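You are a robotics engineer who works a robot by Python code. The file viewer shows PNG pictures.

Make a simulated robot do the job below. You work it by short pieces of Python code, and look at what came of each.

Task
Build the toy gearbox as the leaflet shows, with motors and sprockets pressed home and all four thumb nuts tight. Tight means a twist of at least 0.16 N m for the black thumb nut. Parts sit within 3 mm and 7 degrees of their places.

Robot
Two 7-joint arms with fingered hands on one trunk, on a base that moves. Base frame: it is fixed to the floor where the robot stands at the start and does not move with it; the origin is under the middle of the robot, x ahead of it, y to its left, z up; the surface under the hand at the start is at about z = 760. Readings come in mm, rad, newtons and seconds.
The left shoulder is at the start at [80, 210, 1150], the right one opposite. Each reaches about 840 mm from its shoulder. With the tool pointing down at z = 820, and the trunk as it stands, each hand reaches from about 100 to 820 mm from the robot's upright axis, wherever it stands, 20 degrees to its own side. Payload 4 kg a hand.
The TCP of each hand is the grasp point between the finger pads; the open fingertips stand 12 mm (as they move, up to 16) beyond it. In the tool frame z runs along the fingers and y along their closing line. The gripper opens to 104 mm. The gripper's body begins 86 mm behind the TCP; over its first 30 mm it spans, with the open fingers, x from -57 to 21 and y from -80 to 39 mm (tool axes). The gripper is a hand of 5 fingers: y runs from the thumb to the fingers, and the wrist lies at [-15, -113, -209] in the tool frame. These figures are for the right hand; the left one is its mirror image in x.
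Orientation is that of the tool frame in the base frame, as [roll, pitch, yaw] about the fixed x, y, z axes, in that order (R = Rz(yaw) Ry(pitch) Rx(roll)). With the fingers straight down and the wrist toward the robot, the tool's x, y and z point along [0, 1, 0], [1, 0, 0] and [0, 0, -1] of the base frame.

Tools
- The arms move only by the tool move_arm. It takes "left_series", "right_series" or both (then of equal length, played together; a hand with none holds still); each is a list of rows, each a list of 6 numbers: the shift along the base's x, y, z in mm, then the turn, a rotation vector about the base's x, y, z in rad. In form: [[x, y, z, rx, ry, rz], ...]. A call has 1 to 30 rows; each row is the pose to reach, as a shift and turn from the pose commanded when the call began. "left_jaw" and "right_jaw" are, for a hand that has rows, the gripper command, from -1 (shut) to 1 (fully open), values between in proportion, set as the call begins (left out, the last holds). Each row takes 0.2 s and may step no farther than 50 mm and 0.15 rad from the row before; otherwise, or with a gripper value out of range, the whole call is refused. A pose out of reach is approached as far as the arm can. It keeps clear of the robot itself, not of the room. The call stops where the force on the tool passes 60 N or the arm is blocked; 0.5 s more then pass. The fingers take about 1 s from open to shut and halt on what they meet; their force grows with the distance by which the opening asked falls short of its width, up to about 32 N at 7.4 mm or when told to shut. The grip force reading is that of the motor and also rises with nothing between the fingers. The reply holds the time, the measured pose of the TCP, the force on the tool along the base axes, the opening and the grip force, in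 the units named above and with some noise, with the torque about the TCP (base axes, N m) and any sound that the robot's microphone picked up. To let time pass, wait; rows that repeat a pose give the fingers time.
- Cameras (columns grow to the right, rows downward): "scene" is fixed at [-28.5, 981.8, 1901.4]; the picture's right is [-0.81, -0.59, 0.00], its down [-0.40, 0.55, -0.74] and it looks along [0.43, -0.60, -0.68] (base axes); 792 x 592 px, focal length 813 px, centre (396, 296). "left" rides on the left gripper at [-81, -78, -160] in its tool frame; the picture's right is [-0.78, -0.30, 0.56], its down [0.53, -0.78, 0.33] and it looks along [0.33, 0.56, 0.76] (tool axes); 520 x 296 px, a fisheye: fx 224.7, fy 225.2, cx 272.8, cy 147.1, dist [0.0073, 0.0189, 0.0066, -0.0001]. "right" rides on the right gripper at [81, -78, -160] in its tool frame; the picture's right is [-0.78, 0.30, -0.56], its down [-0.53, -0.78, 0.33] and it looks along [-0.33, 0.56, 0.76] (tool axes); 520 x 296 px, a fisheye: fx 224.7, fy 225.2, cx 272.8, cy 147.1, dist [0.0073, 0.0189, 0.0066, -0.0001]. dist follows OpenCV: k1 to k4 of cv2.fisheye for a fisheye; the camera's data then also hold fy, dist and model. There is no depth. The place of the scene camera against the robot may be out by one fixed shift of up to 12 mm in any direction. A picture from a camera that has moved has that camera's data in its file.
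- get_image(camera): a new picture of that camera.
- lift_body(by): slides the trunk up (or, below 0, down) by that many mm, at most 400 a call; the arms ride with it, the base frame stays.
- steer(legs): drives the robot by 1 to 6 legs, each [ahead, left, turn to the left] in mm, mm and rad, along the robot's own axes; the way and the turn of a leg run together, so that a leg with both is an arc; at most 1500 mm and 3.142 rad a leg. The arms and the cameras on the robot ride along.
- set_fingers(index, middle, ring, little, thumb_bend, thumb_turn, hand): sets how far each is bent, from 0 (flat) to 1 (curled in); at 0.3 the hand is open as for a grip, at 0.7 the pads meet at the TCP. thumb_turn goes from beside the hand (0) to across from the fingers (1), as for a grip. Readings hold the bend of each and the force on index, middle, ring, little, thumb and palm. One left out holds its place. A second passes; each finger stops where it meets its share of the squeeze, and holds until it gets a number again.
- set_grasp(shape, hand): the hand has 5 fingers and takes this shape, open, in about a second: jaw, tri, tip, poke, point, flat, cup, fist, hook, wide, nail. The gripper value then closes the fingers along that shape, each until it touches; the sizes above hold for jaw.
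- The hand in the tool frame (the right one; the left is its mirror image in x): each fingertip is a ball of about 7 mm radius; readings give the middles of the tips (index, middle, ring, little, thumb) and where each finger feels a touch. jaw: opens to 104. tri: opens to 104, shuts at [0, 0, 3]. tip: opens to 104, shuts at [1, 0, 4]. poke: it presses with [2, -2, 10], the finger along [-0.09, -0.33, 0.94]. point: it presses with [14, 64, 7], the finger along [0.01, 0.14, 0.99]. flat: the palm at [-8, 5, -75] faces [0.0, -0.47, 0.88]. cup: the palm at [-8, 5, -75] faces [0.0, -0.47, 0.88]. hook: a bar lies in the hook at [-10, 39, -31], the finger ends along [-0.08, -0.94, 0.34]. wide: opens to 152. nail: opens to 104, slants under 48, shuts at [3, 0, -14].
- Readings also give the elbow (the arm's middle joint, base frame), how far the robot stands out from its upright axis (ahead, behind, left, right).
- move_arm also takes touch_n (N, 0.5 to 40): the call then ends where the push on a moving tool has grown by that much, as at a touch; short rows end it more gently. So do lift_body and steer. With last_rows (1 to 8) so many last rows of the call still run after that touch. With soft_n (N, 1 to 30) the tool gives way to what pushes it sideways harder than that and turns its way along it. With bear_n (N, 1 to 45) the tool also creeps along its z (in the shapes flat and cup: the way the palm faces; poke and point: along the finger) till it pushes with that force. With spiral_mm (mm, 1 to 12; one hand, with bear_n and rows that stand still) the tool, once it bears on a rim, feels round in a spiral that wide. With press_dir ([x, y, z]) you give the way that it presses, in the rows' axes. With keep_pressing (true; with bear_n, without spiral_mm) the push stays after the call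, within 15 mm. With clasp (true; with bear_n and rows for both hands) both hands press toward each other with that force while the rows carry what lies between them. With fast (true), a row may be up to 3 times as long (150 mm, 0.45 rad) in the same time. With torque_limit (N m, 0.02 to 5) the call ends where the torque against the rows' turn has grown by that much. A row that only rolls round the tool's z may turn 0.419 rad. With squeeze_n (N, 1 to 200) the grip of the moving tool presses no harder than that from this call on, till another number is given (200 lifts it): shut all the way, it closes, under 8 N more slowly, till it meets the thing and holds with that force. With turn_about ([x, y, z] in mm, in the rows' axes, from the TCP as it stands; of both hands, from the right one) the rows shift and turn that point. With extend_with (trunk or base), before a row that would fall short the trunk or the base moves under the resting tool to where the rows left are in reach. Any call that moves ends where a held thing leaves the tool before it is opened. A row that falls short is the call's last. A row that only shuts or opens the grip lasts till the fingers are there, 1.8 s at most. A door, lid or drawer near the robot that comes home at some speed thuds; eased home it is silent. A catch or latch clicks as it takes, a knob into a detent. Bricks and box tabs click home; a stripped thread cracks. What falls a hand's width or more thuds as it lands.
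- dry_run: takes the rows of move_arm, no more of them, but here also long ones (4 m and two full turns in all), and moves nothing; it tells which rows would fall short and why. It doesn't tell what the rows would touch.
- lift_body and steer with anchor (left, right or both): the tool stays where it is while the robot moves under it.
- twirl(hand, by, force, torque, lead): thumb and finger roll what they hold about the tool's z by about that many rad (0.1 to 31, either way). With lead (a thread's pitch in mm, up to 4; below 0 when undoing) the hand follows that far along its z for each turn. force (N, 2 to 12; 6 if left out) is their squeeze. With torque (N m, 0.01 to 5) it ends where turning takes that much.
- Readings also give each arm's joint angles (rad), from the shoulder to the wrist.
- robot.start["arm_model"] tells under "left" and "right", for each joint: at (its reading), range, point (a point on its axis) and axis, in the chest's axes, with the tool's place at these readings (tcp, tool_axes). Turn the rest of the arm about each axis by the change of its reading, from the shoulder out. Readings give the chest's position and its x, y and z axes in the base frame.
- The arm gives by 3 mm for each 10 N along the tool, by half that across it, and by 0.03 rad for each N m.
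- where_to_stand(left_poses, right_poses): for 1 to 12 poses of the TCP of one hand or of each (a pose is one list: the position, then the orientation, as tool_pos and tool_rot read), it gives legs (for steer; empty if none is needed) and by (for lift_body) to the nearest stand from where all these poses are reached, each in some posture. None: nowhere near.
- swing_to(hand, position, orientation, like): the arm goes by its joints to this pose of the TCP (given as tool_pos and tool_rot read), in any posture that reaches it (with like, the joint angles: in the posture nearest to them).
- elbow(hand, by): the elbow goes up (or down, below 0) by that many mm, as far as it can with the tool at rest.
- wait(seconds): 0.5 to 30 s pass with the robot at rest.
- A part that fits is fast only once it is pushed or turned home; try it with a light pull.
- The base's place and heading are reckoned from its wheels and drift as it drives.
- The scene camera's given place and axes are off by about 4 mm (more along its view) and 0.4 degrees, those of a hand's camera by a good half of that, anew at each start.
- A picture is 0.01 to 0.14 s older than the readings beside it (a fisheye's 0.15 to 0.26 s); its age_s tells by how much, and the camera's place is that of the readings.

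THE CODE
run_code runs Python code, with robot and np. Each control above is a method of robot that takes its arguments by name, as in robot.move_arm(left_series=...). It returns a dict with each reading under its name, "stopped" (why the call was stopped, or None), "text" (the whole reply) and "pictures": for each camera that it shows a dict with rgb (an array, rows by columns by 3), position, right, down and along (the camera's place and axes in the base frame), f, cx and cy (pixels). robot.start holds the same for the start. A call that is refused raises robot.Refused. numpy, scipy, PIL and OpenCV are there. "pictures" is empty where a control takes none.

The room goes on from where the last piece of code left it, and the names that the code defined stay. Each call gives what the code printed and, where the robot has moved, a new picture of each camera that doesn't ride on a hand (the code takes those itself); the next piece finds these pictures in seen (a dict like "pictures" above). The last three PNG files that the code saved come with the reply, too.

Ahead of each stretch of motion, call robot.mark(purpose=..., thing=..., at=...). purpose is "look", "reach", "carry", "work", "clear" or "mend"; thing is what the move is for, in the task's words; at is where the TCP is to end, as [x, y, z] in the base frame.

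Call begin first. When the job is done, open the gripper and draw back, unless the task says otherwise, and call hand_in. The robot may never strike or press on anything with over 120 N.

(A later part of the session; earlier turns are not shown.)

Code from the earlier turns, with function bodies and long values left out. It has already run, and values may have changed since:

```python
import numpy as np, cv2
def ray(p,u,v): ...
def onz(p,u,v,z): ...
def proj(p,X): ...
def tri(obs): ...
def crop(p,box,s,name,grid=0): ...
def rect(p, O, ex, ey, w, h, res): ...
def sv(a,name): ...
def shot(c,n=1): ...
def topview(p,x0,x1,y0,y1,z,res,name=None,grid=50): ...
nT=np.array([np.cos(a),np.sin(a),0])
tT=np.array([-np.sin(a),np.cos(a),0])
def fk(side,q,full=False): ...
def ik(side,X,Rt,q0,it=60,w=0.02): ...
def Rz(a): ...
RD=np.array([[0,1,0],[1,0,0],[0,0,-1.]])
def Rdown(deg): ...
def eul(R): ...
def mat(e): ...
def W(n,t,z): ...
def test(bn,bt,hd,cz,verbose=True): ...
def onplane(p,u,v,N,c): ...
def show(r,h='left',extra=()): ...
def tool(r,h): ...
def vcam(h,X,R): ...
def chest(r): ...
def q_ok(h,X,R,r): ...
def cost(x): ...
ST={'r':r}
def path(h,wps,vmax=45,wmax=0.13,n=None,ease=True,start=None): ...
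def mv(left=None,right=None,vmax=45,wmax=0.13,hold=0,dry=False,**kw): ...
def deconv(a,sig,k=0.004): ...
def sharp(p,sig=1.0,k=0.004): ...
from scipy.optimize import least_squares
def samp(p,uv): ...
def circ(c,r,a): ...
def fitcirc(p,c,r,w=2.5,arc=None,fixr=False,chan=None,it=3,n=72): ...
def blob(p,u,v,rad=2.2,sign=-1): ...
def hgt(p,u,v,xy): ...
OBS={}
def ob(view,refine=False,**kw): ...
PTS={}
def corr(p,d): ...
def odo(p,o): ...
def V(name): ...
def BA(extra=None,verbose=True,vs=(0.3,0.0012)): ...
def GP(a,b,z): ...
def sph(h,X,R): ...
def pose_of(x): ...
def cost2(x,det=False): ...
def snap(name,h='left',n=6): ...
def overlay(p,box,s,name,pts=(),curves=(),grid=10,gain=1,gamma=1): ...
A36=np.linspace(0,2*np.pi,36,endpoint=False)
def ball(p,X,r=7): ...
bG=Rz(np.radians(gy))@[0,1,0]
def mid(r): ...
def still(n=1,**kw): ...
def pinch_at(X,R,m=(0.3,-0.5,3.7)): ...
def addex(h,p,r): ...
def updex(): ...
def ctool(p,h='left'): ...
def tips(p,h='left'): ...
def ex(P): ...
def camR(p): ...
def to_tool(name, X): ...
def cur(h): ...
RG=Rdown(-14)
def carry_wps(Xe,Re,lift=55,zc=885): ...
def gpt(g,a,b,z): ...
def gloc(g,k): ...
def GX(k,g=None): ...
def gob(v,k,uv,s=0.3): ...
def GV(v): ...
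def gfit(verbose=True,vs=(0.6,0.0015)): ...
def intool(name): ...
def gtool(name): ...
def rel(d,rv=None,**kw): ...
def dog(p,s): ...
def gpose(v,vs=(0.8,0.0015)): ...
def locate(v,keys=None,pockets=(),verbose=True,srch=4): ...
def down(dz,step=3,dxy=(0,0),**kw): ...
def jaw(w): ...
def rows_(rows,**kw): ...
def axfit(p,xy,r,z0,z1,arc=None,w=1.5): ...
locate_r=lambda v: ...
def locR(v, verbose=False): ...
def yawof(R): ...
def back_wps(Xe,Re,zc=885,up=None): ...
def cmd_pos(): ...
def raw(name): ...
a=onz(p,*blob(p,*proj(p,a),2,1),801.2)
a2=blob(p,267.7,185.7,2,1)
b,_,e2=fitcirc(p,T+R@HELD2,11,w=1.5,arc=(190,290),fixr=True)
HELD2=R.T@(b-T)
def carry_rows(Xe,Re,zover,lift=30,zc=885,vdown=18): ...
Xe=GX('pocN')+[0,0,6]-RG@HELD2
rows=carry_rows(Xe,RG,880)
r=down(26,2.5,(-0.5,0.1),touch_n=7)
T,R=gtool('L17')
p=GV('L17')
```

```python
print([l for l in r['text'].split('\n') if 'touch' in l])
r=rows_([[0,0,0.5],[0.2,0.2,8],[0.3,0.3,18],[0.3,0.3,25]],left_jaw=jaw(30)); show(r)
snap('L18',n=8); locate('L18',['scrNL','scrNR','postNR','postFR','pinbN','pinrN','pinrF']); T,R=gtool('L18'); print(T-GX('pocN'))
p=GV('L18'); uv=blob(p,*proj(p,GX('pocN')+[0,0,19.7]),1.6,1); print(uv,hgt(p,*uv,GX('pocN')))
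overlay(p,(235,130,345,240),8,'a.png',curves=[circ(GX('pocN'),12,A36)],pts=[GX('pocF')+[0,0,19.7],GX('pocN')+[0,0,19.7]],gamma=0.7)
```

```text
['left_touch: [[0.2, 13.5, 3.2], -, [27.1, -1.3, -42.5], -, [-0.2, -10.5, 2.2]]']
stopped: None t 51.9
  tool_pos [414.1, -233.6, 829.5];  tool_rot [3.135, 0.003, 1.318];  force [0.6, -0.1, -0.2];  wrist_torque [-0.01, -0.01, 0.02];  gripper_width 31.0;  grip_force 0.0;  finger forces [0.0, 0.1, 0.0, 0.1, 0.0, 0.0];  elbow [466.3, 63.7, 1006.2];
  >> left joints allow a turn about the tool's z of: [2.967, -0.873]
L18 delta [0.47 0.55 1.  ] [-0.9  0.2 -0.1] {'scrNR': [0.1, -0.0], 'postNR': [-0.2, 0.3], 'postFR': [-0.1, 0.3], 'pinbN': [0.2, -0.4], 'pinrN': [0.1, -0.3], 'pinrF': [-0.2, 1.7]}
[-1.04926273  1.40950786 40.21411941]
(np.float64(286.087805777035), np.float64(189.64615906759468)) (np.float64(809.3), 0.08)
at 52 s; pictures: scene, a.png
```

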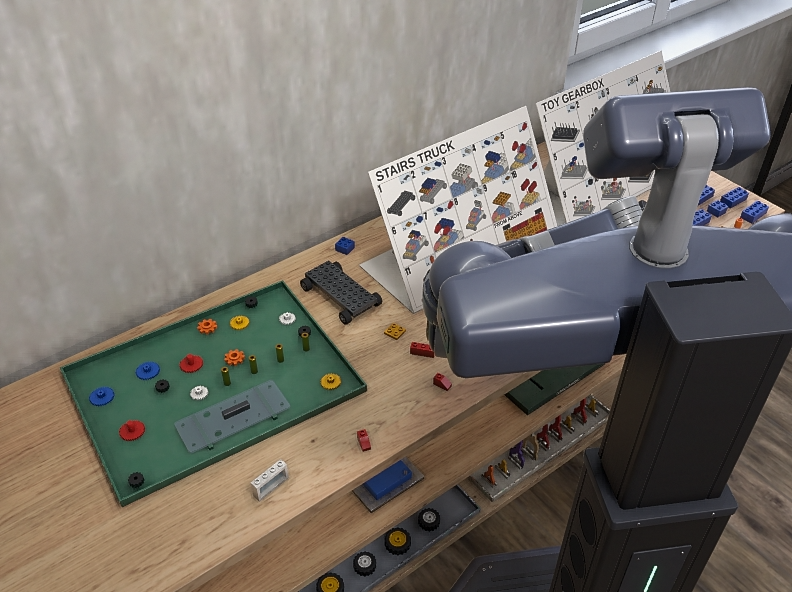

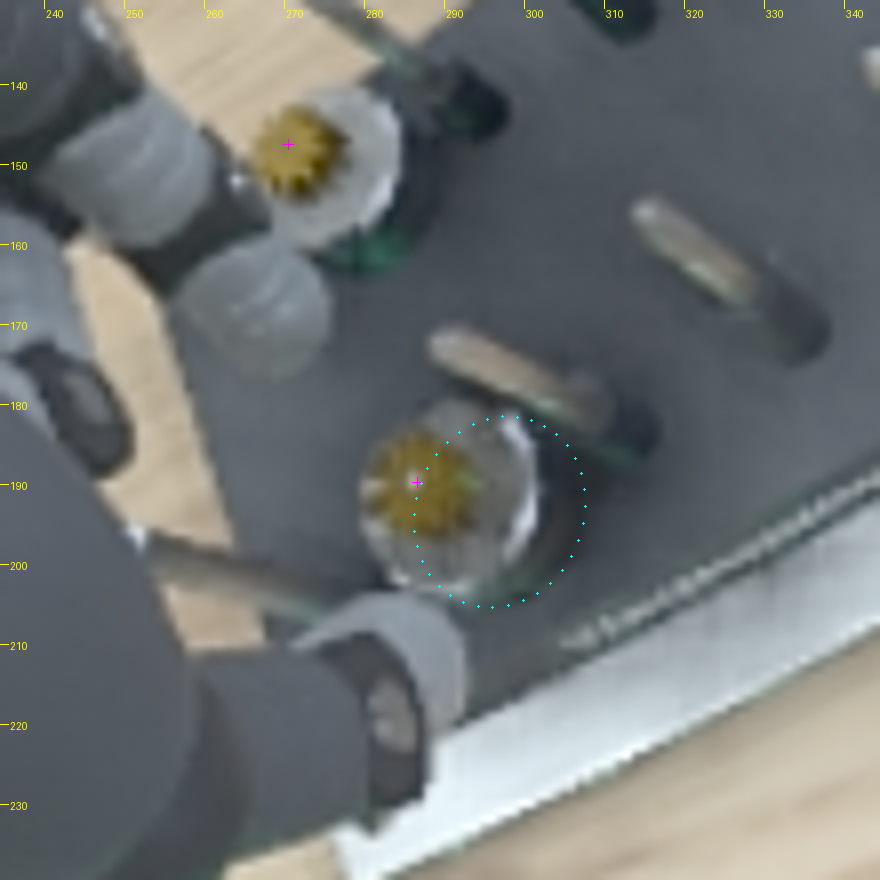

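```python
r=rows_([[0.8,-0.6,0]]+[[1.5,-1.0,-z] for z in(3,6,8,10,12,14,16,18)],left_jaw=-1,squeeze_n=15,touch_n=3); show(r)
r=still(4,bear_n=18); show(r); print(cmd_pos(),cur('left')[0])
```

```text
stopped: stopped in row 8 (left hand): the force on the tool changed by as much as was asked; the commanded pose now lies on the row's line, as far along as the tool got t 55.2
  tool_pos [415.6, -235.4, 818.9];  tool_rot [3.135, 0.003, 1.318];  force [0.7, 0.4, 1.6];  wrist_torque [-0.01, -0.02, 0.0];  gripper_width 0.0;  grip_force 14.9;  finger forces [0.0, 0.1, 0.0, 0.0, 0.0, 0.0];  elbow [464.4, 65.6, 1003.2];
  >> left joints allow a turn about the tool's z of: [2.967, -0.873]
  >> heard: snap
  >> stopped in row 8 (left hand): the force on the tool changed by as much as was asked; the commanded pose now lies on the row's line, as far along as the tool got
stopped: None t 56.5
  tool_pos [416.6, -237.2, 816.5];  tool_rot [3.129, 0.01, 1.321];  force [0.3, 0.8, 16.8];  wrist_torque [0.05, -0.02, 0.02];  gripper_width 0.0;  grip_force 14.9;  finger forces [0.0, 0.0, 0.1, 0.1, 0.0, 0.0];  elbow [464.2, 65.0, 1001.3];
  >> left joints allow a turn about the tool's z of: [2.967, -0.873]
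[ 415.94388051 -235.3949623   808.32988773] [ 415.36909601 -236.76571392  817.6204338 ]
at 56 s; pictures: scene
```

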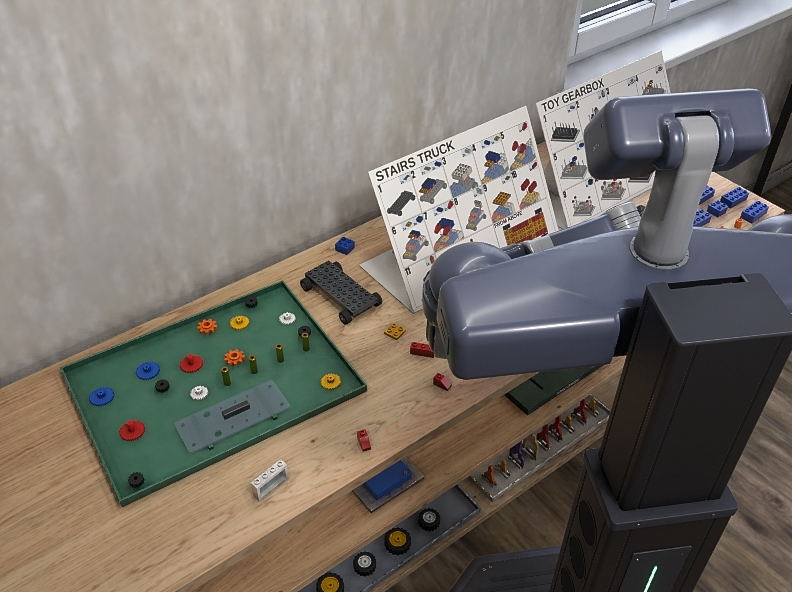

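```python
def cmdstart():
    X,R=cur('left'); c=cmd_pos()
    return (c if np.linalg.norm(c-X)>2.5 else X),R
def go_back(Xe,Re,w_open,up=None,zc=885,**kw):
    X0,R0=cmdstart(); w=back_wps(Xe,Re,zc=zc,up=up)
    Rcmd=kw.pop('Rcmd',None)
    rows=path('left',w,start=(X0,R0 if Rcmd is None else Rcmd),vmax=46)
    t=robot.dry_run(left_series=rows.tolist())['text']
    if not t.startswith('every row'): print(t); raise RuntimeError('short')
    return rows_(rows,left_jaw=jaw(w_open),**kw)
m=PTS['whiteA']; R=Rdown(-14); Xe=pinch_at([m[0],m[1],800],R,m=(0,-0.6,3.7))
robot.mark(purpose='reach',thing='first white gear',at=[round(m[0]),round(m[1]),779])
r=go_back(Xe,R,22,Rcmd=mat([3.135,0.003,1.318])); show(r,extra=('fingertips',))
snap('L19',n=8); addex('left',L19,r); updex(); print(ctool(L19)[0],Xe,eul(ctool(L19)[1]))
p=raw('L19'); t=tips(L19)
overlay(p,(235,140,345,250),9,'a.png',pts=[PTS['whiteA']],curves=[ball(p,t[0]),ball(p,t[4]),circ(np.r_[m[:2],768],16,A36)],gamma=1)
```

```text
stopped: None t 61.0
  tool_pos [827.6, 151.5, 804.4];  tool_rot [-3.14, -0.004, 1.325];  force [-0.6, -0.4, 0.1];  wrist_torque [-0.03, -0.05, -0.02];  gripper_width 21.9;  grip_force 0.0;  finger forces [0.1, 0.0, 0.0, 0.1, 0.0, 0.0];  elbow [535.2, 424.1, 967.0];  fingertips [[0.7, 17.4, 3.6], [8.6, -3.6, -46.9], [25.0, -6.9, -56.2], [36.0, -9.0, -62.0], [0.6, -19.0, 3.1]];
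  >> left joints allow a turn about the tool's z of: [2.094, -2.269]
[828.49252344 151.34615467 804.04643711] [826.28857055 151.00154376 803.7       ] [-3.14032274 -0.00474266  1.32605112]
at 61 s; pictures: scene, a.png
```

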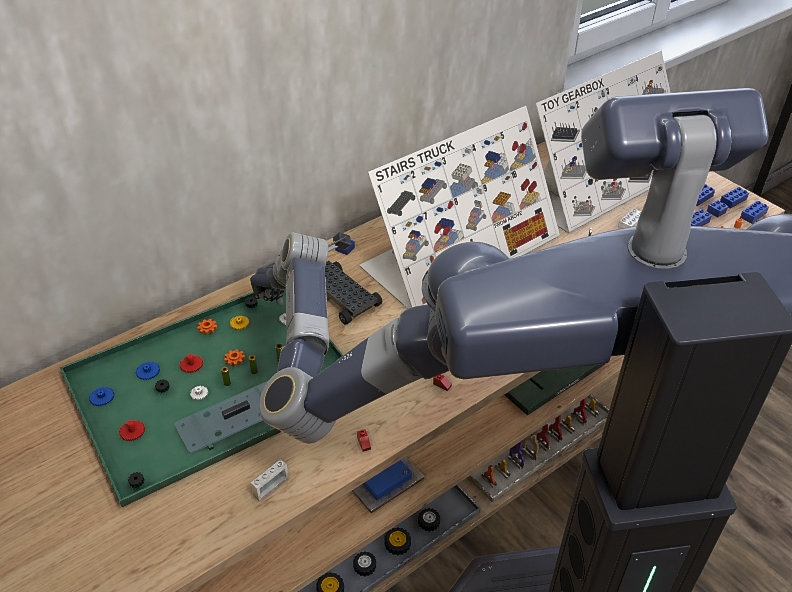

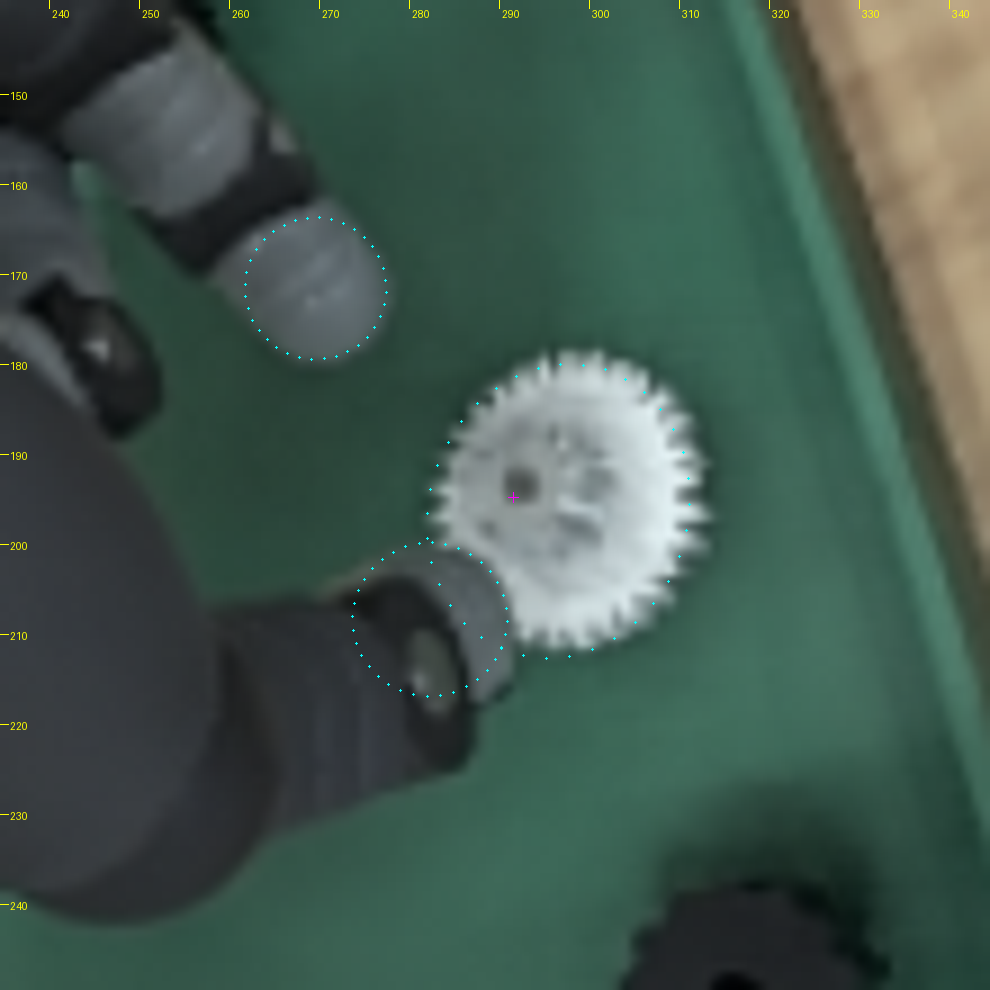

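```python
ZH=776.6
uv=blob(p,292.3,193.4,3); g=onz(p,*uv,ZH); print(uv,g)
X,R=cur('left'); Xg=pinch_at([g[0],g[1],776],R,m=(0.2,-0.6,3.7)); d=Xg-X; print(d)
r=rows_([[d[0],d[1],d[2]*0.4],[d[0],d[1],d[2]*0.7],[d[0],d[1],d[2]*0.88]]+[[d[0],d[1],d[2]-k*1.0] for k in range(0,6)],touch_n=2); show(r,extra=('fingertips',))
print([l for l in r['text'].split('\n') if 'touch' in l])
snap('L20',n=8); p=raw('L20'); t=tips(L20); uv=blob(p,*proj(p,g),3); g2=onz(p,*uv,ZH); print(uv,g2,t[[0,4]].mean(0))
overlay(p,(235,140,325,230),10,'a.png',pts=[g2],curves=[ball(p,t[0]),ball(p,t[4]),circ(np.r_[g2[:2],768],16,A36)],gamma=0.8)
```

```text
(np.float64(292.3085972200408), np.float64(193.44444957595292)) [826.29779211 149.90170897 776.6       ]
[ -1.66076608  -1.80202857 -24.34819218]
stopped: stopped in row 8 (left hand): the force on the tool changed by as much as was asked; the commanded pose now lies on the row's line, as far along as the tool got t 63.4
  tool_pos [824.1, 148.1, 778.5];  tool_rot [-3.142, -0.004, 1.325];  force [0.2, 0.0, 1.6];  wrist_torque [0.0, -0.01, 0.03];  gripper_width 22.3;  grip_force 0.0;  finger forces [0.8, 0.0, 0.0, 0.0, 0.1, 0.0];  elbow [526.5, 423.6, 955.4];  fingertips [[0.7, 17.4, 3.6], [8.6, -3.6, -46.9], [25.0, -6.9, -56.2], [36.0, -9.0, -62.0], [0.6, -19.0, 3.1]];
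  >> left joints allow a turn about the tool's z of: [1.92, -2.094]
  >> stopped in row 8 (left hand): the force on the tool changed by as much as was asked; the commanded pose now lies on the row's line, as far along as the tool got
['left_touch: [[-0.2, 16.6, 10.7], -, -, -, -]']
(np.float64(273.7065150329477), np.float64(187.5479224454834)) [824.94408653 151.14493092 776.6       ] [823.49934223 151.22976165 774.76949186]
at 63 s; pictures: scene, a.png
```

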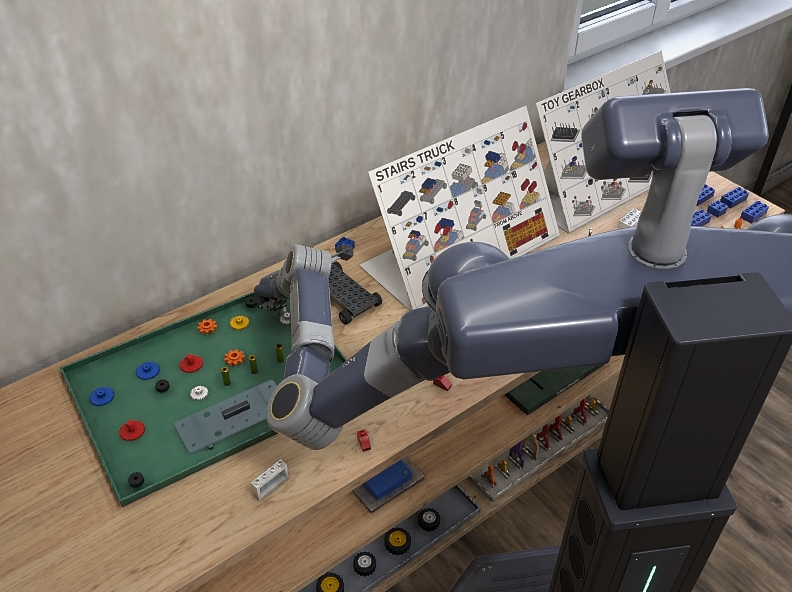

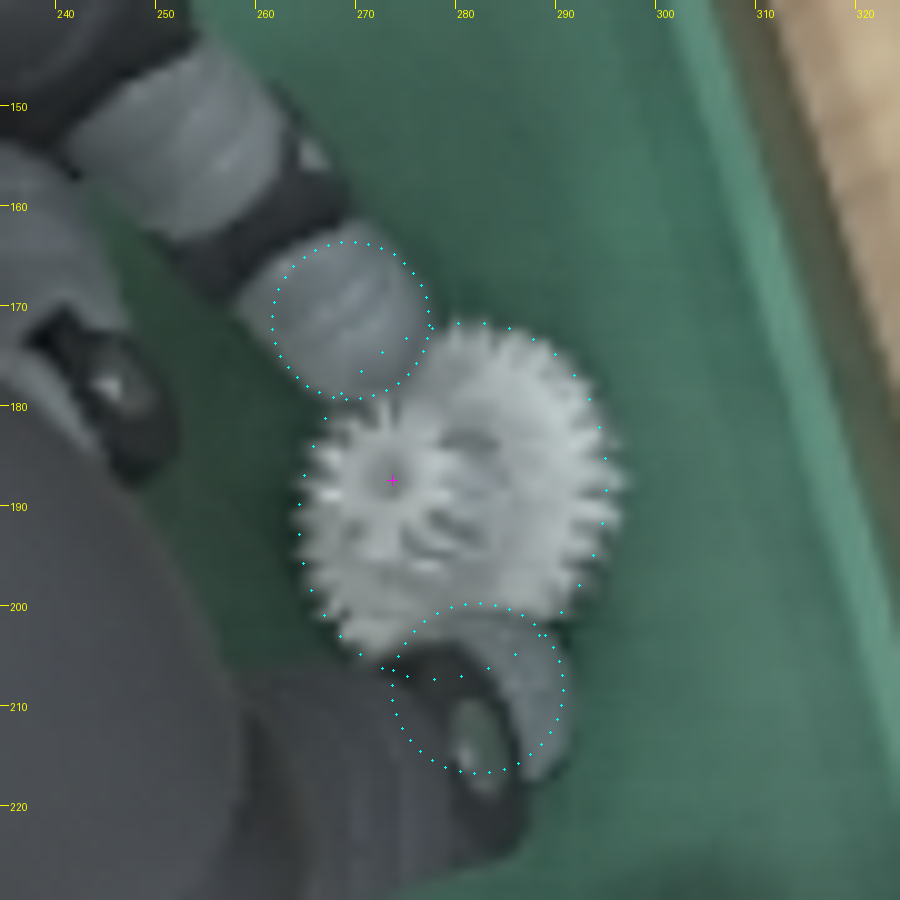

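```python
r=still(1,left_jaw=-1,squeeze_n=14); show(r,extra=('fingertips',)); print([l for l in r['text'].split('\n') if 'touch' in l])
snap('L21',n=8); p=raw('L21'); t=tips(L21); uv=blob(p,274,188,3); g2=onz(p,*uv,ZH); print(uv,g2,t[[0,4]].mean(0))
overlay(p,(235,140,325,230),10,'a.png',pts=[g2],curves=[ball(p,t[0]),ball(p,t[4]),circ(np.r_[g2[:2],767.7],16,A36),circ(np.r_[g2[:2],763.7],16,A36)],gamma=0.8)
```

```text
stopped: None t 64.3
  tool_pos [824.2, 148.1, 778.9];  tool_rot [-3.142, -0.004, 1.325];  force [0.4, -0.6, 0.9];  wrist_torque [0.0, 0.0, 0.01];  gripper_width 10.8;  grip_force 14.1;  finger forces [3.9, 0.0, 0.0, 0.0, 3.5, 0.0];  elbow [526.5, 423.6, 955.4];  fingertips [[-0.7, 12.5, 3.4], [8.8, -2.5, -48.3], [25.0, -6.9, -56.2], [36.0, -9.0, -62.0], [0.4, -14.2, 3.1]];
  >> left joints allow a turn about the tool's z of: [1.92, -2.094]
['left_touch: [[1.0, 12.6, 11.5], -, -, -, [3.6, -14.6, 9.8]]']
(np.float64(271.883809066301), np.float64(183.53404753047698)) [829.37107399 150.54058519 776.6       ] [823.30048474 150.37147618 775.19287358]
at 64 s; pictures: scene, a.png
```

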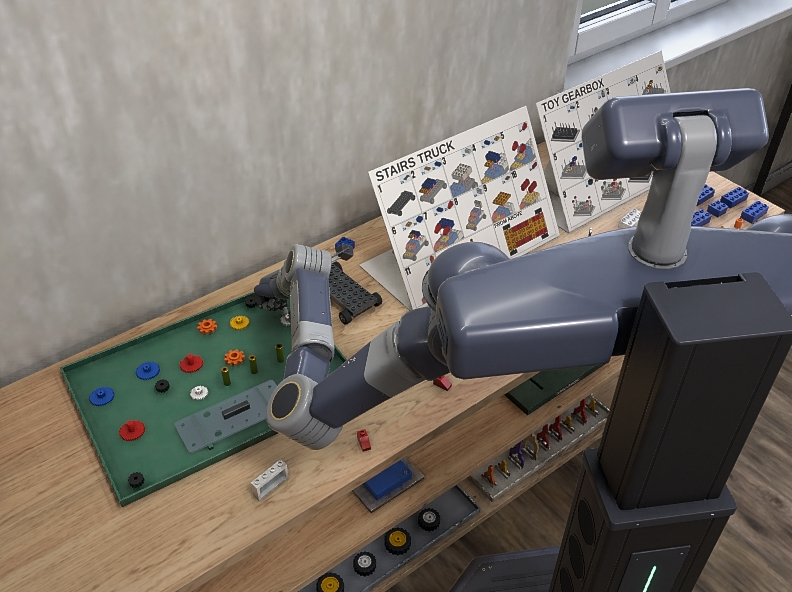

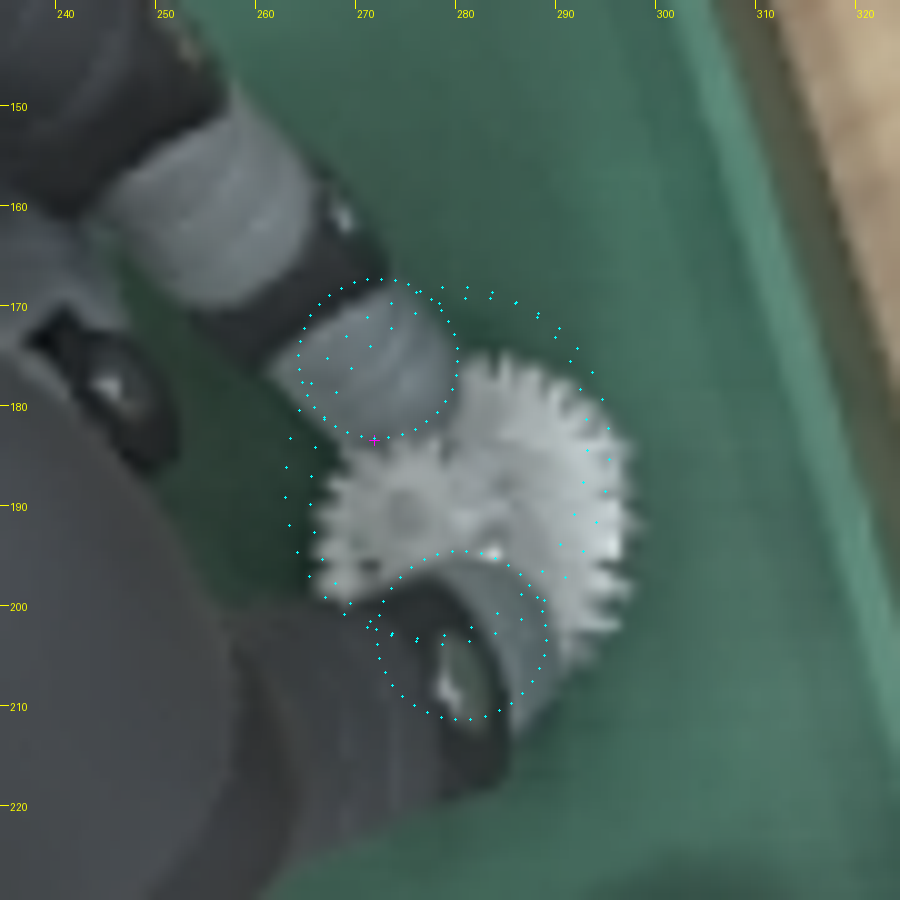

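```python
def touch(r): return [l for l in r['text'].split('\n') if l.startswith('left_touch')]
r=robot.wait(seconds=0.5); ST['r']=r; show(r,extra=('fingertips',)); print(touch(r))
snap('L21',n=12); p=raw('L21'); t=tips(L21); g2=onz(p,275,190.4,ZH); print(g2,t[[0,4]].mean(0))
overlay(p,(250,160,305,220),16,'a.png',pts=[g2],curves=[circ(np.r_[g2[:2],767.7],16,A36),circ(g2,7,A36)],gamma=1.0,gain=1.2,grid=5)
```

```text
stopped: None t 64.8
  tool_pos [824.1, 148.2, 778.9];  tool_rot [-3.142, -0.004, 1.325];  force [0.3, 0.2, 1.0];  wrist_torque [0.0, -0.05, -0.01];  gripper_width 9.6;  grip_force 6.9;  finger forces [7.8, 0.0, 0.1, 0.0, 6.9, 0.0];  elbow [526.5, 423.6, 955.4];  fingertips [[-0.8, 10.9, 3.3], [8.3, -3.3, -51.7], [25.5, -6.1, -59.9], [35.9, -7.6, -66.5], [0.4, -14.2, 3.1]];
['left_touch: [[-1.1, 13.0, 11.8], -, -, -, [-1.4, -16.5, 11.1]]']
[822.31268935 151.82012892 776.6       ] [822.4927404  150.67006471 775.35220003]
at 65 s; pictures: scene, a.png
```

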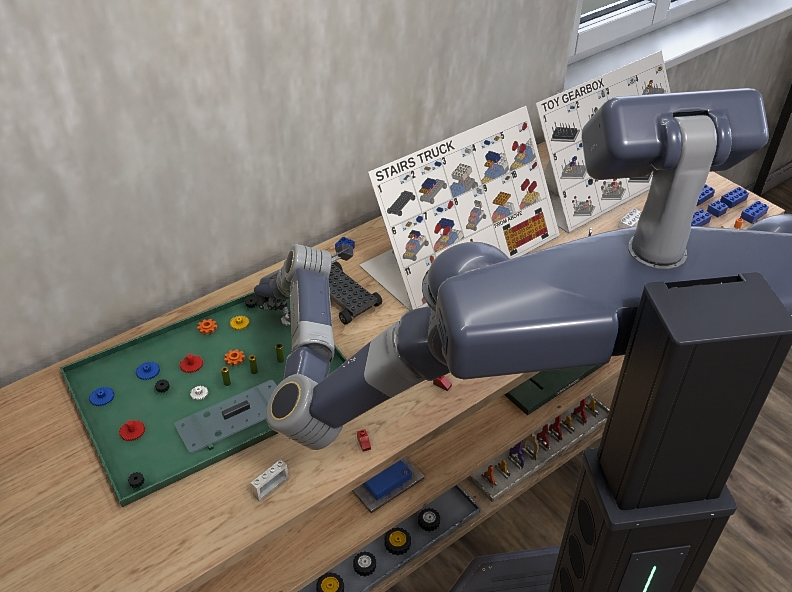

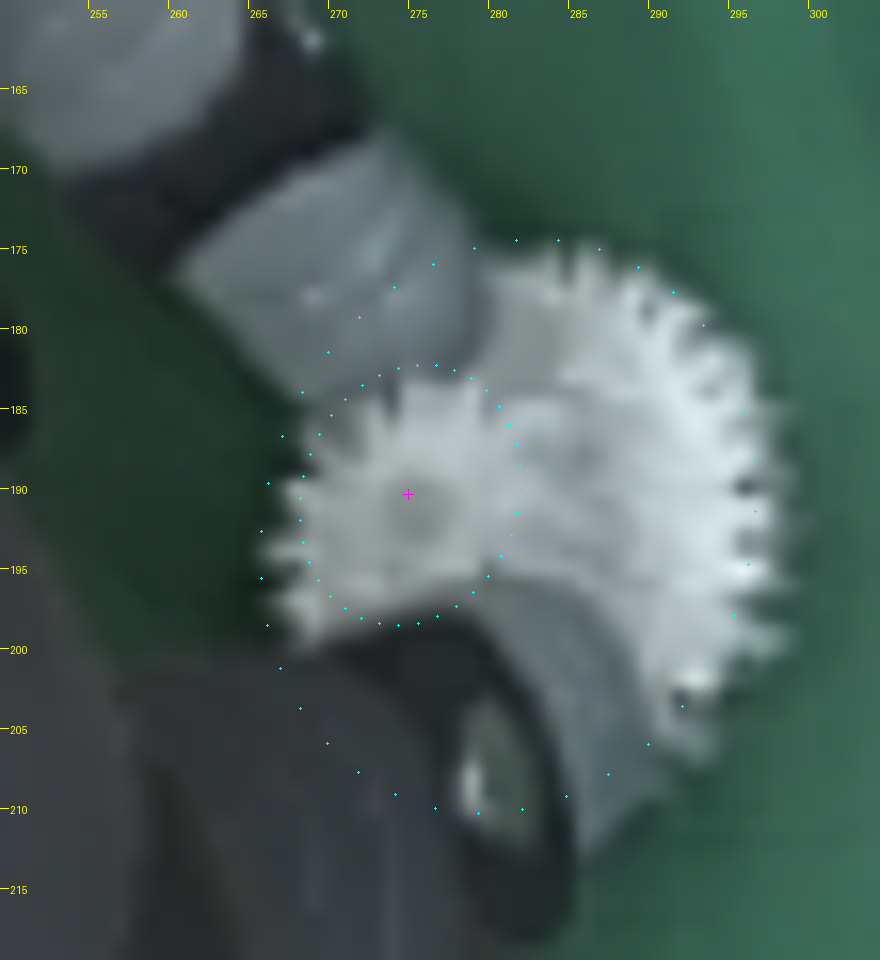

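```python
robot.mark(purpose='carry',thing='first white gear to its far pin',at=[459,-266,815])
r=rows_([[0,0,4],[0,0,12],[0,0,20]]); show(r,extra=('fingertips',)); print(touch(r))
snap('L22',n=12); pt=intool('L22')
overlay(pt,(250,160,305,220),16,'a.png',gamma=1.0,gain=1.2,grid=5)
```

```text
stopped: None t 65.8
  tool_pos [823.4, 150.9, 797.9];  tool_rot [-3.142, -0.004, 1.325];  force [0.5, 0.4, 0.2];  wrist_torque [0.0, -0.01, 0.03];  gripper_width 10.6;  grip_force 6.7;  finger forces [6.0, 0.0, 0.1, 0.0, 5.6, 0.0];  elbow [532.6, 425.0, 962.6];  fingertips [[-0.9, 11.3, 4.4], [8.5, -1.1, -58.7], [24.9, -5.1, -65.2], [37.4, -6.0, -69.9], [-0.1, -13.8, 2.9]];
  >> left joints allow a turn about the tool's z of: [2.094, -2.269]
['left_touch: [[-2.2, 13.1, 12.7], -, -, -, [-1.0, -15.1, 11.3]]']
at 66 s; pictures: scene, a.png
```

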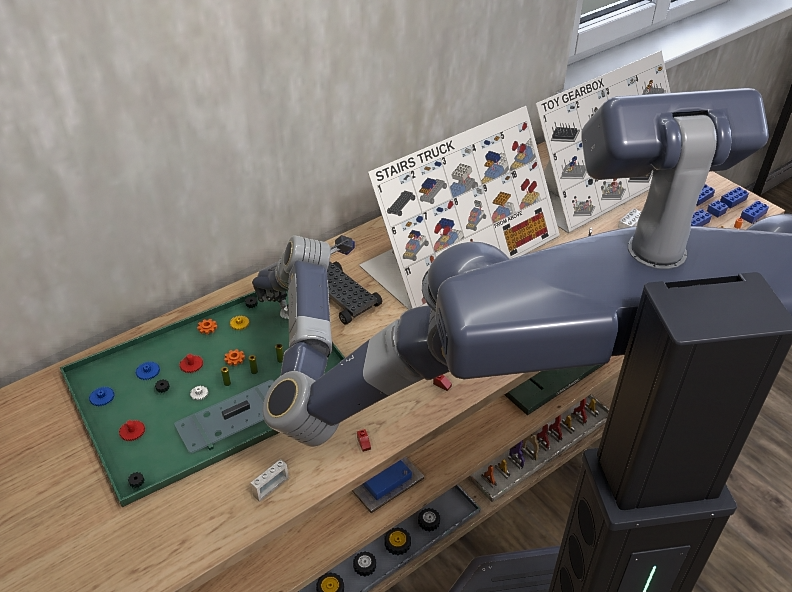

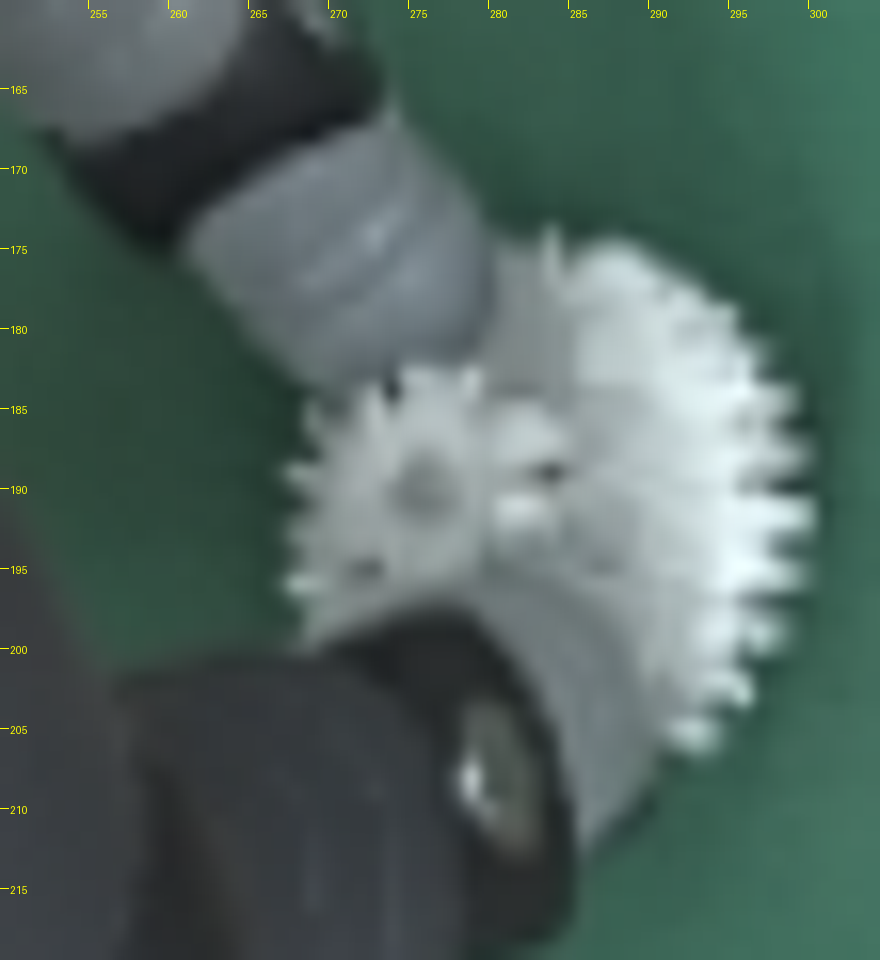

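```python
h=onz(pt,*blob(pt,276.1,189.9,2.4),-3.0); print(h)
HG=RD@np.r_[h[:2],-16.0]; print(HG)
Xe=GX('pinwF')+[0,0,6]-RG@HG
rows=carry_rows(Xe,RG,872,lift=25); print(len(rows)); print(robot.dry_run(left_series=rows.tolist())['text'][:60])
r=rows_(rows); show(r,extra=('fingertips',))
snap('L23',n=12); addex('left',L23,r); snap('R23','right',20); locate('L23'); locR('R23')
T,R=gtool('L23'); p=GV('L23'); b=T+R@HG; print(b-GX('pinwF'),R[:,2])
cv=[circ(b,16,A36),circ(b+[0,0,4],16,A36)]
overlay(p,(245,150,345,250),10,'a.png',curves=cv,pts=[GX('pinwF'),b+[0,0,13],GX('pinwN'),GX('pinyF')],gamma=0.9)
overlay(sharp(GV('R23'),1.0,0.005),(55,50,125,125),14,'b.png',curves=cv,pts=[GX('pinwF')],gamma=1,grid=5)
```

```text
[-2.09387512  0.90758624 -3.        ]
[ 0.90758624 -2.09387512 16.        ]
18
every row is in reach
left fingertips at the last pose, as n
stopped: None t 70.6
  tool_pos [463.5, -268.0, 854.7];  tool_rot [3.137, 0.005, 1.329];  force [-1.4, -0.2, -0.4];  wrist_torque [-0.01, 0.02, -0.03];  gripper_width 8.4;  grip_force 13.5;  finger forces [11.2, 0.0, 0.0, 0.1, 11.1, 0.0];  elbow [471.0, 52.5, 1026.8];  fingertips [[-4.2, 11.0, 3.1], [8.5, -1.1, -58.7], [24.3, -3.9, -65.6], [37.4, -6.0, -69.9], [1.6, -14.3, 2.7]];
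  >> left joints allow a turn about the tool's z of: [2.618, -0.698]
L23 delta [0.24 0.13 1.25] [-0.3 -0.7 -0.5] {'scrNL': [0.0, 0.0], 'scrNR': [-0.1, 0.0], 'postNR': [0.0, -0.0], 'postFR': [-0.1, 0.0], 'postNL': [0.0, 0.0], 'pinyN': [0.0, -0.0], 'pinbN': [-0.0, 0.1], 'pinrN': [-0.1, -0.2], 'pinrF': [0.2, -0.0]}
[ 1.91739114 -0.46972165  3.06019669] [ 0.00152322 -0.00540675 -0.99998422]
at 71 s; pictures: scene, a.png, b.png
```

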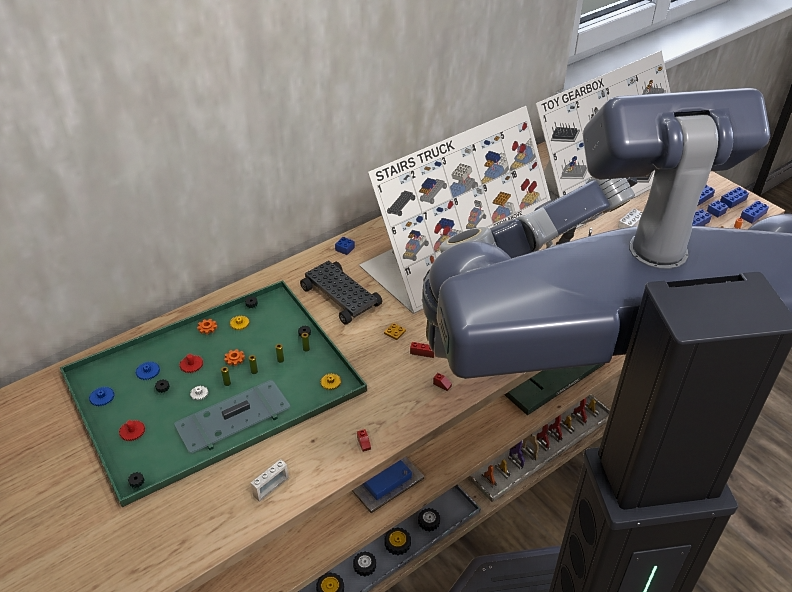

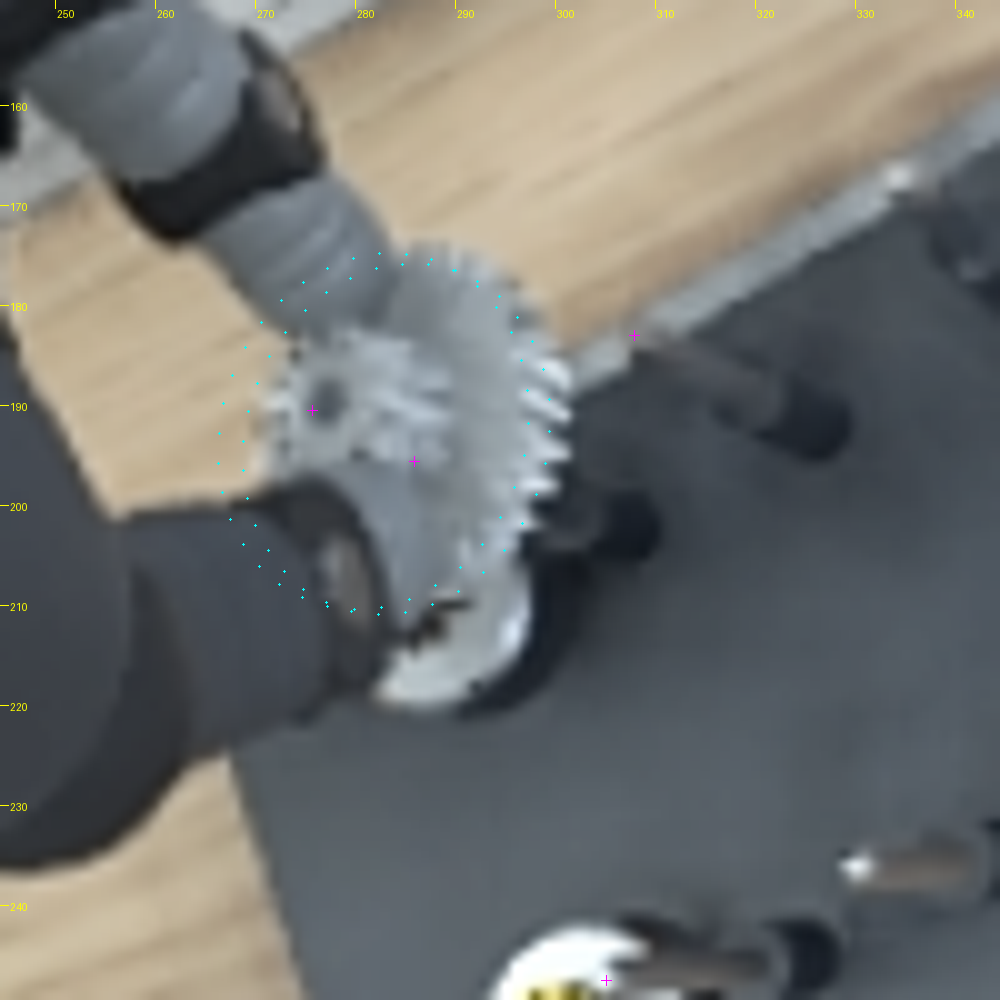

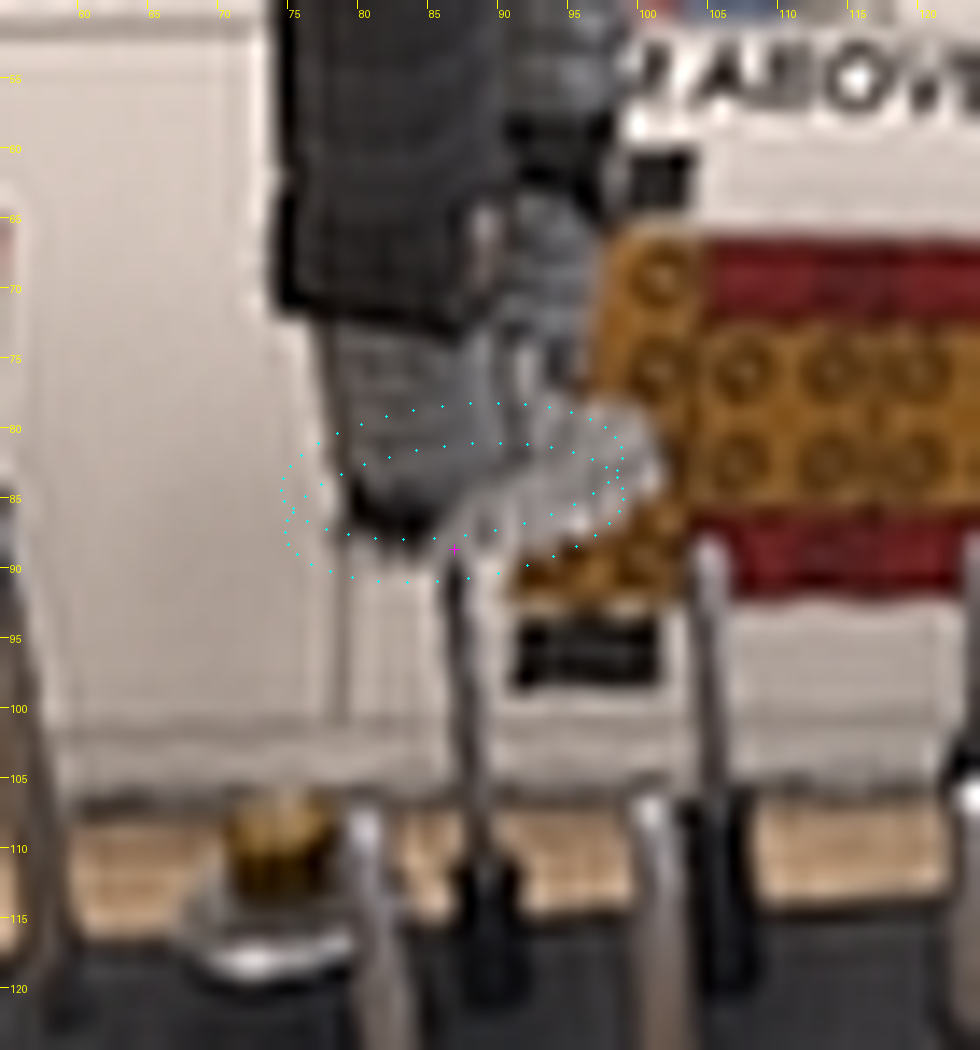

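```python
print(touch(r))
L23['rgb']=shot('left',24)['rgb']; R23['rgb']=shot('right',40)['rgb']
overlay(L23,(260,165,312,222),18,'a.png',gamma=1.0,grid=5)
overlay(sharp(R23,1.0,0.003),(68,62,112,102),22,'b.png',gamma=1,grid=5,gain=1.1)
```

```text
['left_touch: [[-3.6, 13.2, 11.8], -, -, -, [0.5, -16.1, 11.2]]']
at 71 s; pictures: a.png, b.png
```

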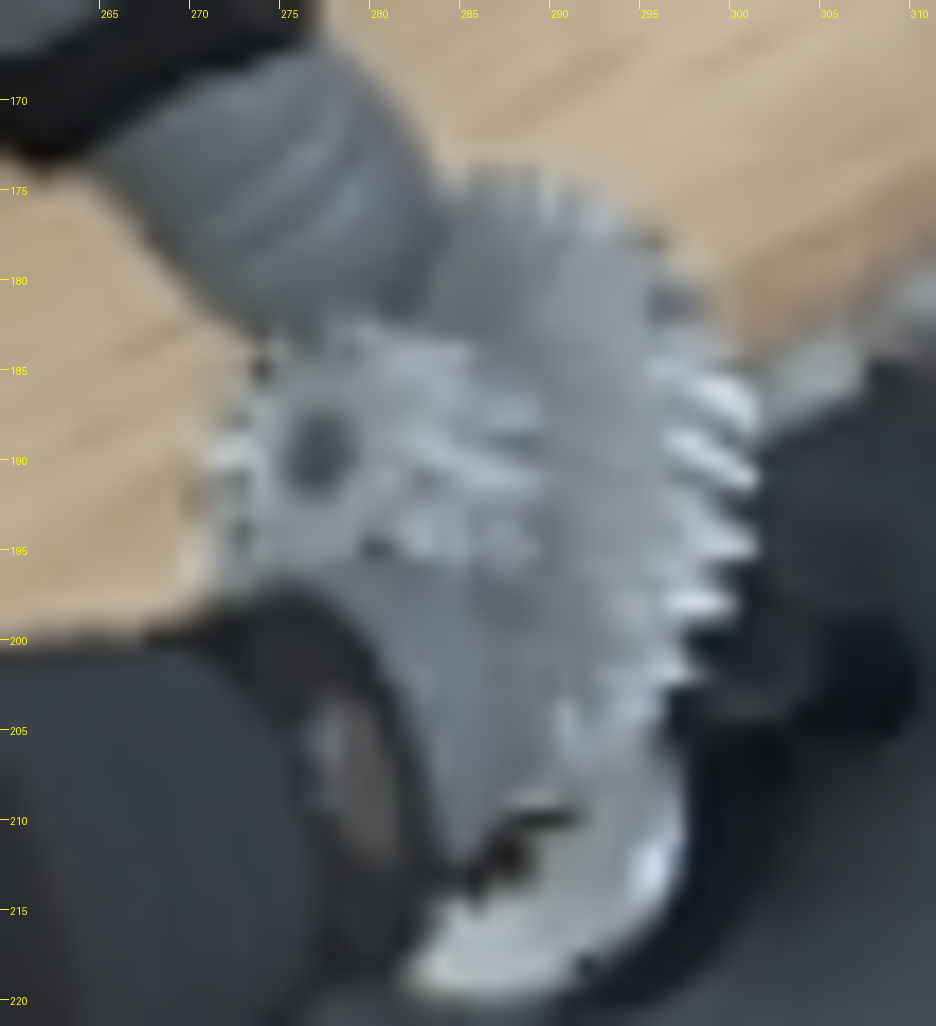

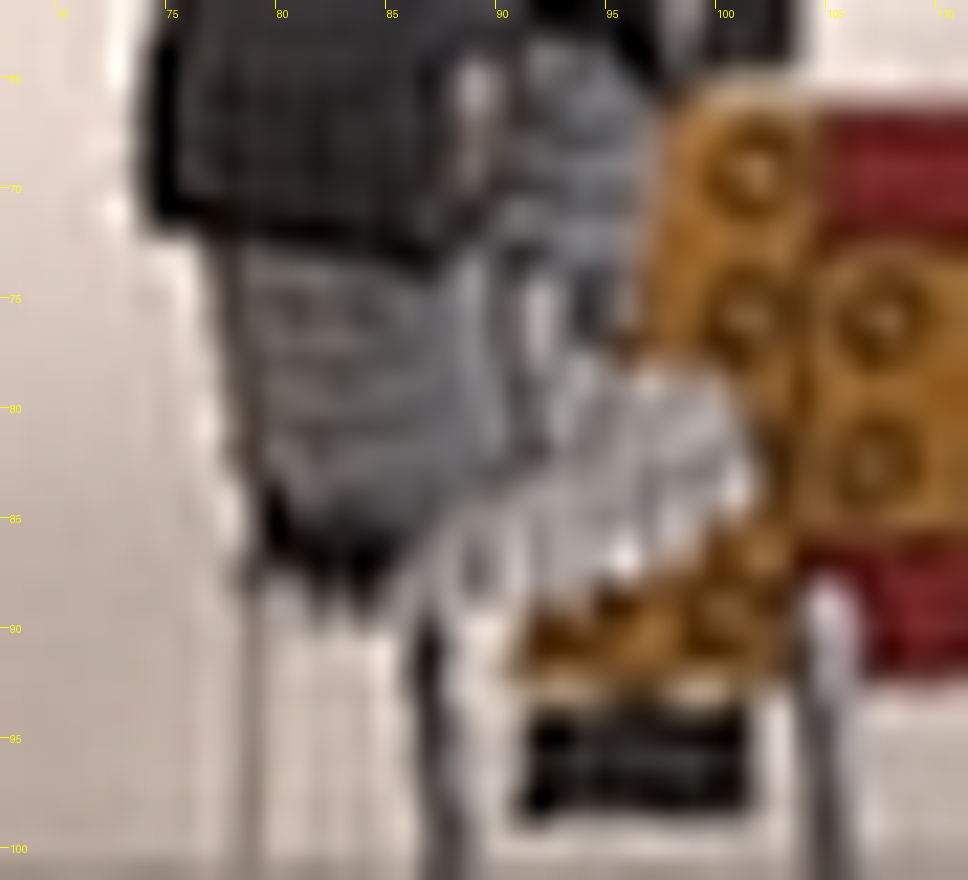

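```python
from scipy.spatial import ConvexHull
A90=np.linspace(0,2*np.pi,120,endpoint=False)
def axis_of(t): n=np.array([t[0],t[1],1.]); return n/np.linalg.norm(n)
def ring(c,n,r,A=A90):
    u=np.cross([0,1,0],n); u/=np.linalg.norm(u); v=np.cross(n,u); return c+r*(np.outer(np.cos(A),u)+np.outer(np.sin(A),v))
def sildist(p,rings,uv):
    P=proj(p,np.vstack(rings)); E=ConvexHull(P).equations; return (np.asarray(uv)@E[:,:2].T+E[:,2]).max(1)
def sil_auto(p,rings,chan,w=2.5,keep=None,n=90):
    P=proj(p,np.vstack(rings)); H=P[ConvexHull(P).vertices]; H=np.vstack([H,H[:1]]); s=np.r_[0,np.cumsum(np.linalg.norm(np.diff(H,axis=0),axis=1))]
    t=np.linspace(0,s[-1],n,endpoint=False); f=lambda t:np.c_[np.interp(t%s[-1],s,H[:,0]),np.interp(t%s[-1],s,H[:,1])]
    Q=f(t); Tn=f(t+1)-f(t-1); Tn/=np.linalg.norm(Tn,axis=1)[:,None]; N=np.c_[Tn[:,1],-Tn[:,0]]; N*=np.sign(((Q-P.mean(0))*N).sum(1))[:,None]
    rr=np.arange(-w,w+.01,.1); I=np.mean([samp(p,(Q+k*Tn)[:,None]+rr[None,:,None]*N[:,None])@np.array(chan,float) for k in np.arange(-1.5,1.6,.5)],0)
    lo=I[:,-5:].mean(1); hi=I[:,:5].mean(1); fr=np.clip((I-lo[:,None])/(hi-lo)[:,None],0,1); e=-w+fr.sum(1)*0.1
    ok=(hi-lo)>0.5*np.percentile(hi-lo,75); out=Q+e[:,None]*N
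    if keep is not None: ok&=keep(out)
    return out[ok]
# dimensions from blue gears lying flat, seen from several sides
data=[]
for v,k in(('L2','blueA'),('L3','blueB'),('L12','blueB')):
    p=V(v); c=onz(p,*OBS[k][v],ZH); rg=[circ(np.r_[c[:2],763.7],21,A90),circ(np.r_[c[:2],767.7],21,A90)]
    data.append((p,OBS[k][v],sil_auto(p,rg,(-.5,-.5,1))))
def f(x):
    o=[]
    for p,h,S_ in data:
        c=onz(p,*h,ZH); o.append(sildist(p,[circ(c-[0,0,x[0]],x[2],A90),circ(c-[0,0,x[0]-x[1]],x[2],A90)],S_))
    return np.concatenate(o)
o=least_squares(f,[13,4,21],loss='soft_l1',f_scale=.3); print('total height, disc, radius',o.x,np.abs(o.fun).mean())
SL=np.array([(287,173.4),(291.5,174.3),(296,177.6),(299.3,182),(301.6,187.5),(301.7,191),(301.6,195),(300.5,198.3),(298.5,202.3),(296.3,205.3),(292,209.3),(269.6,196.5),(270.2,191),(271.7,186.5)])
SR=np.array([(101.8,83.5),(101.3,80.5),(99.5,78),(97,77.6),(100.3,85.6),(96.5,88),(92.5,89.5),(85,90.8),(82,90.2),(77.6,87.5)])
def gearfit(vl,vr,b0,rad,SL,SR,hole,H=13.5,th=4.5,zs=1.5):
    pl,pr=GV(vl),GV(vr) if vr else None
    def f(x):
        n=axis_of(x[3:5]/100); rg=[ring(x[:3],n,rad+x[5]),ring(x[:3]+th*n,n,rad+x[5])]
        o=[sildist(pl,rg,SL)/0.35*min(1,(14/len(SL))**.5),[(x[2]-b0[2])/zs,x[5]/0.3],x[3:5]/15]
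        if hole is not None: o.append((proj(pl,x[:3]+H*n)-hole)/0.25)
        if SR is not None and len(SR): o.append(sildist(pr,rg,SR)/0.45*min(1,(12/len(SR))**.5))
        return np.concatenate(o)
    o=least_squares(f,np.r_[b0,0,0,0],loss='soft_l1',diff_step=None,x_scale=1); sd=np.sqrt(np.diag(np.linalg.inv(o.jac.T@o.jac)))
    return o.x[:3],axis_of(o.x[3:5]/100),o.x[5],sd.round(2),round(o.cost,1)
res=gearfit('L23','R23',b,16,SL,SR,np.array([277.3,189.6]),H=o.x[0],th=o.x[1]); print(res, res[0]-GX('pinwF'))
```

```text
total height, disc, radius [11.9106658   2.74053991 21.28397235] 0.09229862411942594
(array([ 459.72917427, -269.54092817,  839.20410411]), array([0.00801447, 0.10961936, 0.99394133]), np.float64(0.20309310290573337), array([0.3 , 0.24, 0.41, 2.83, 2.35, 0.21]), np.float64(12.4)) [ 0.0898231  -3.66628688  4.81563188]
at 71 s; pictures: none, as the robot has not moved
```

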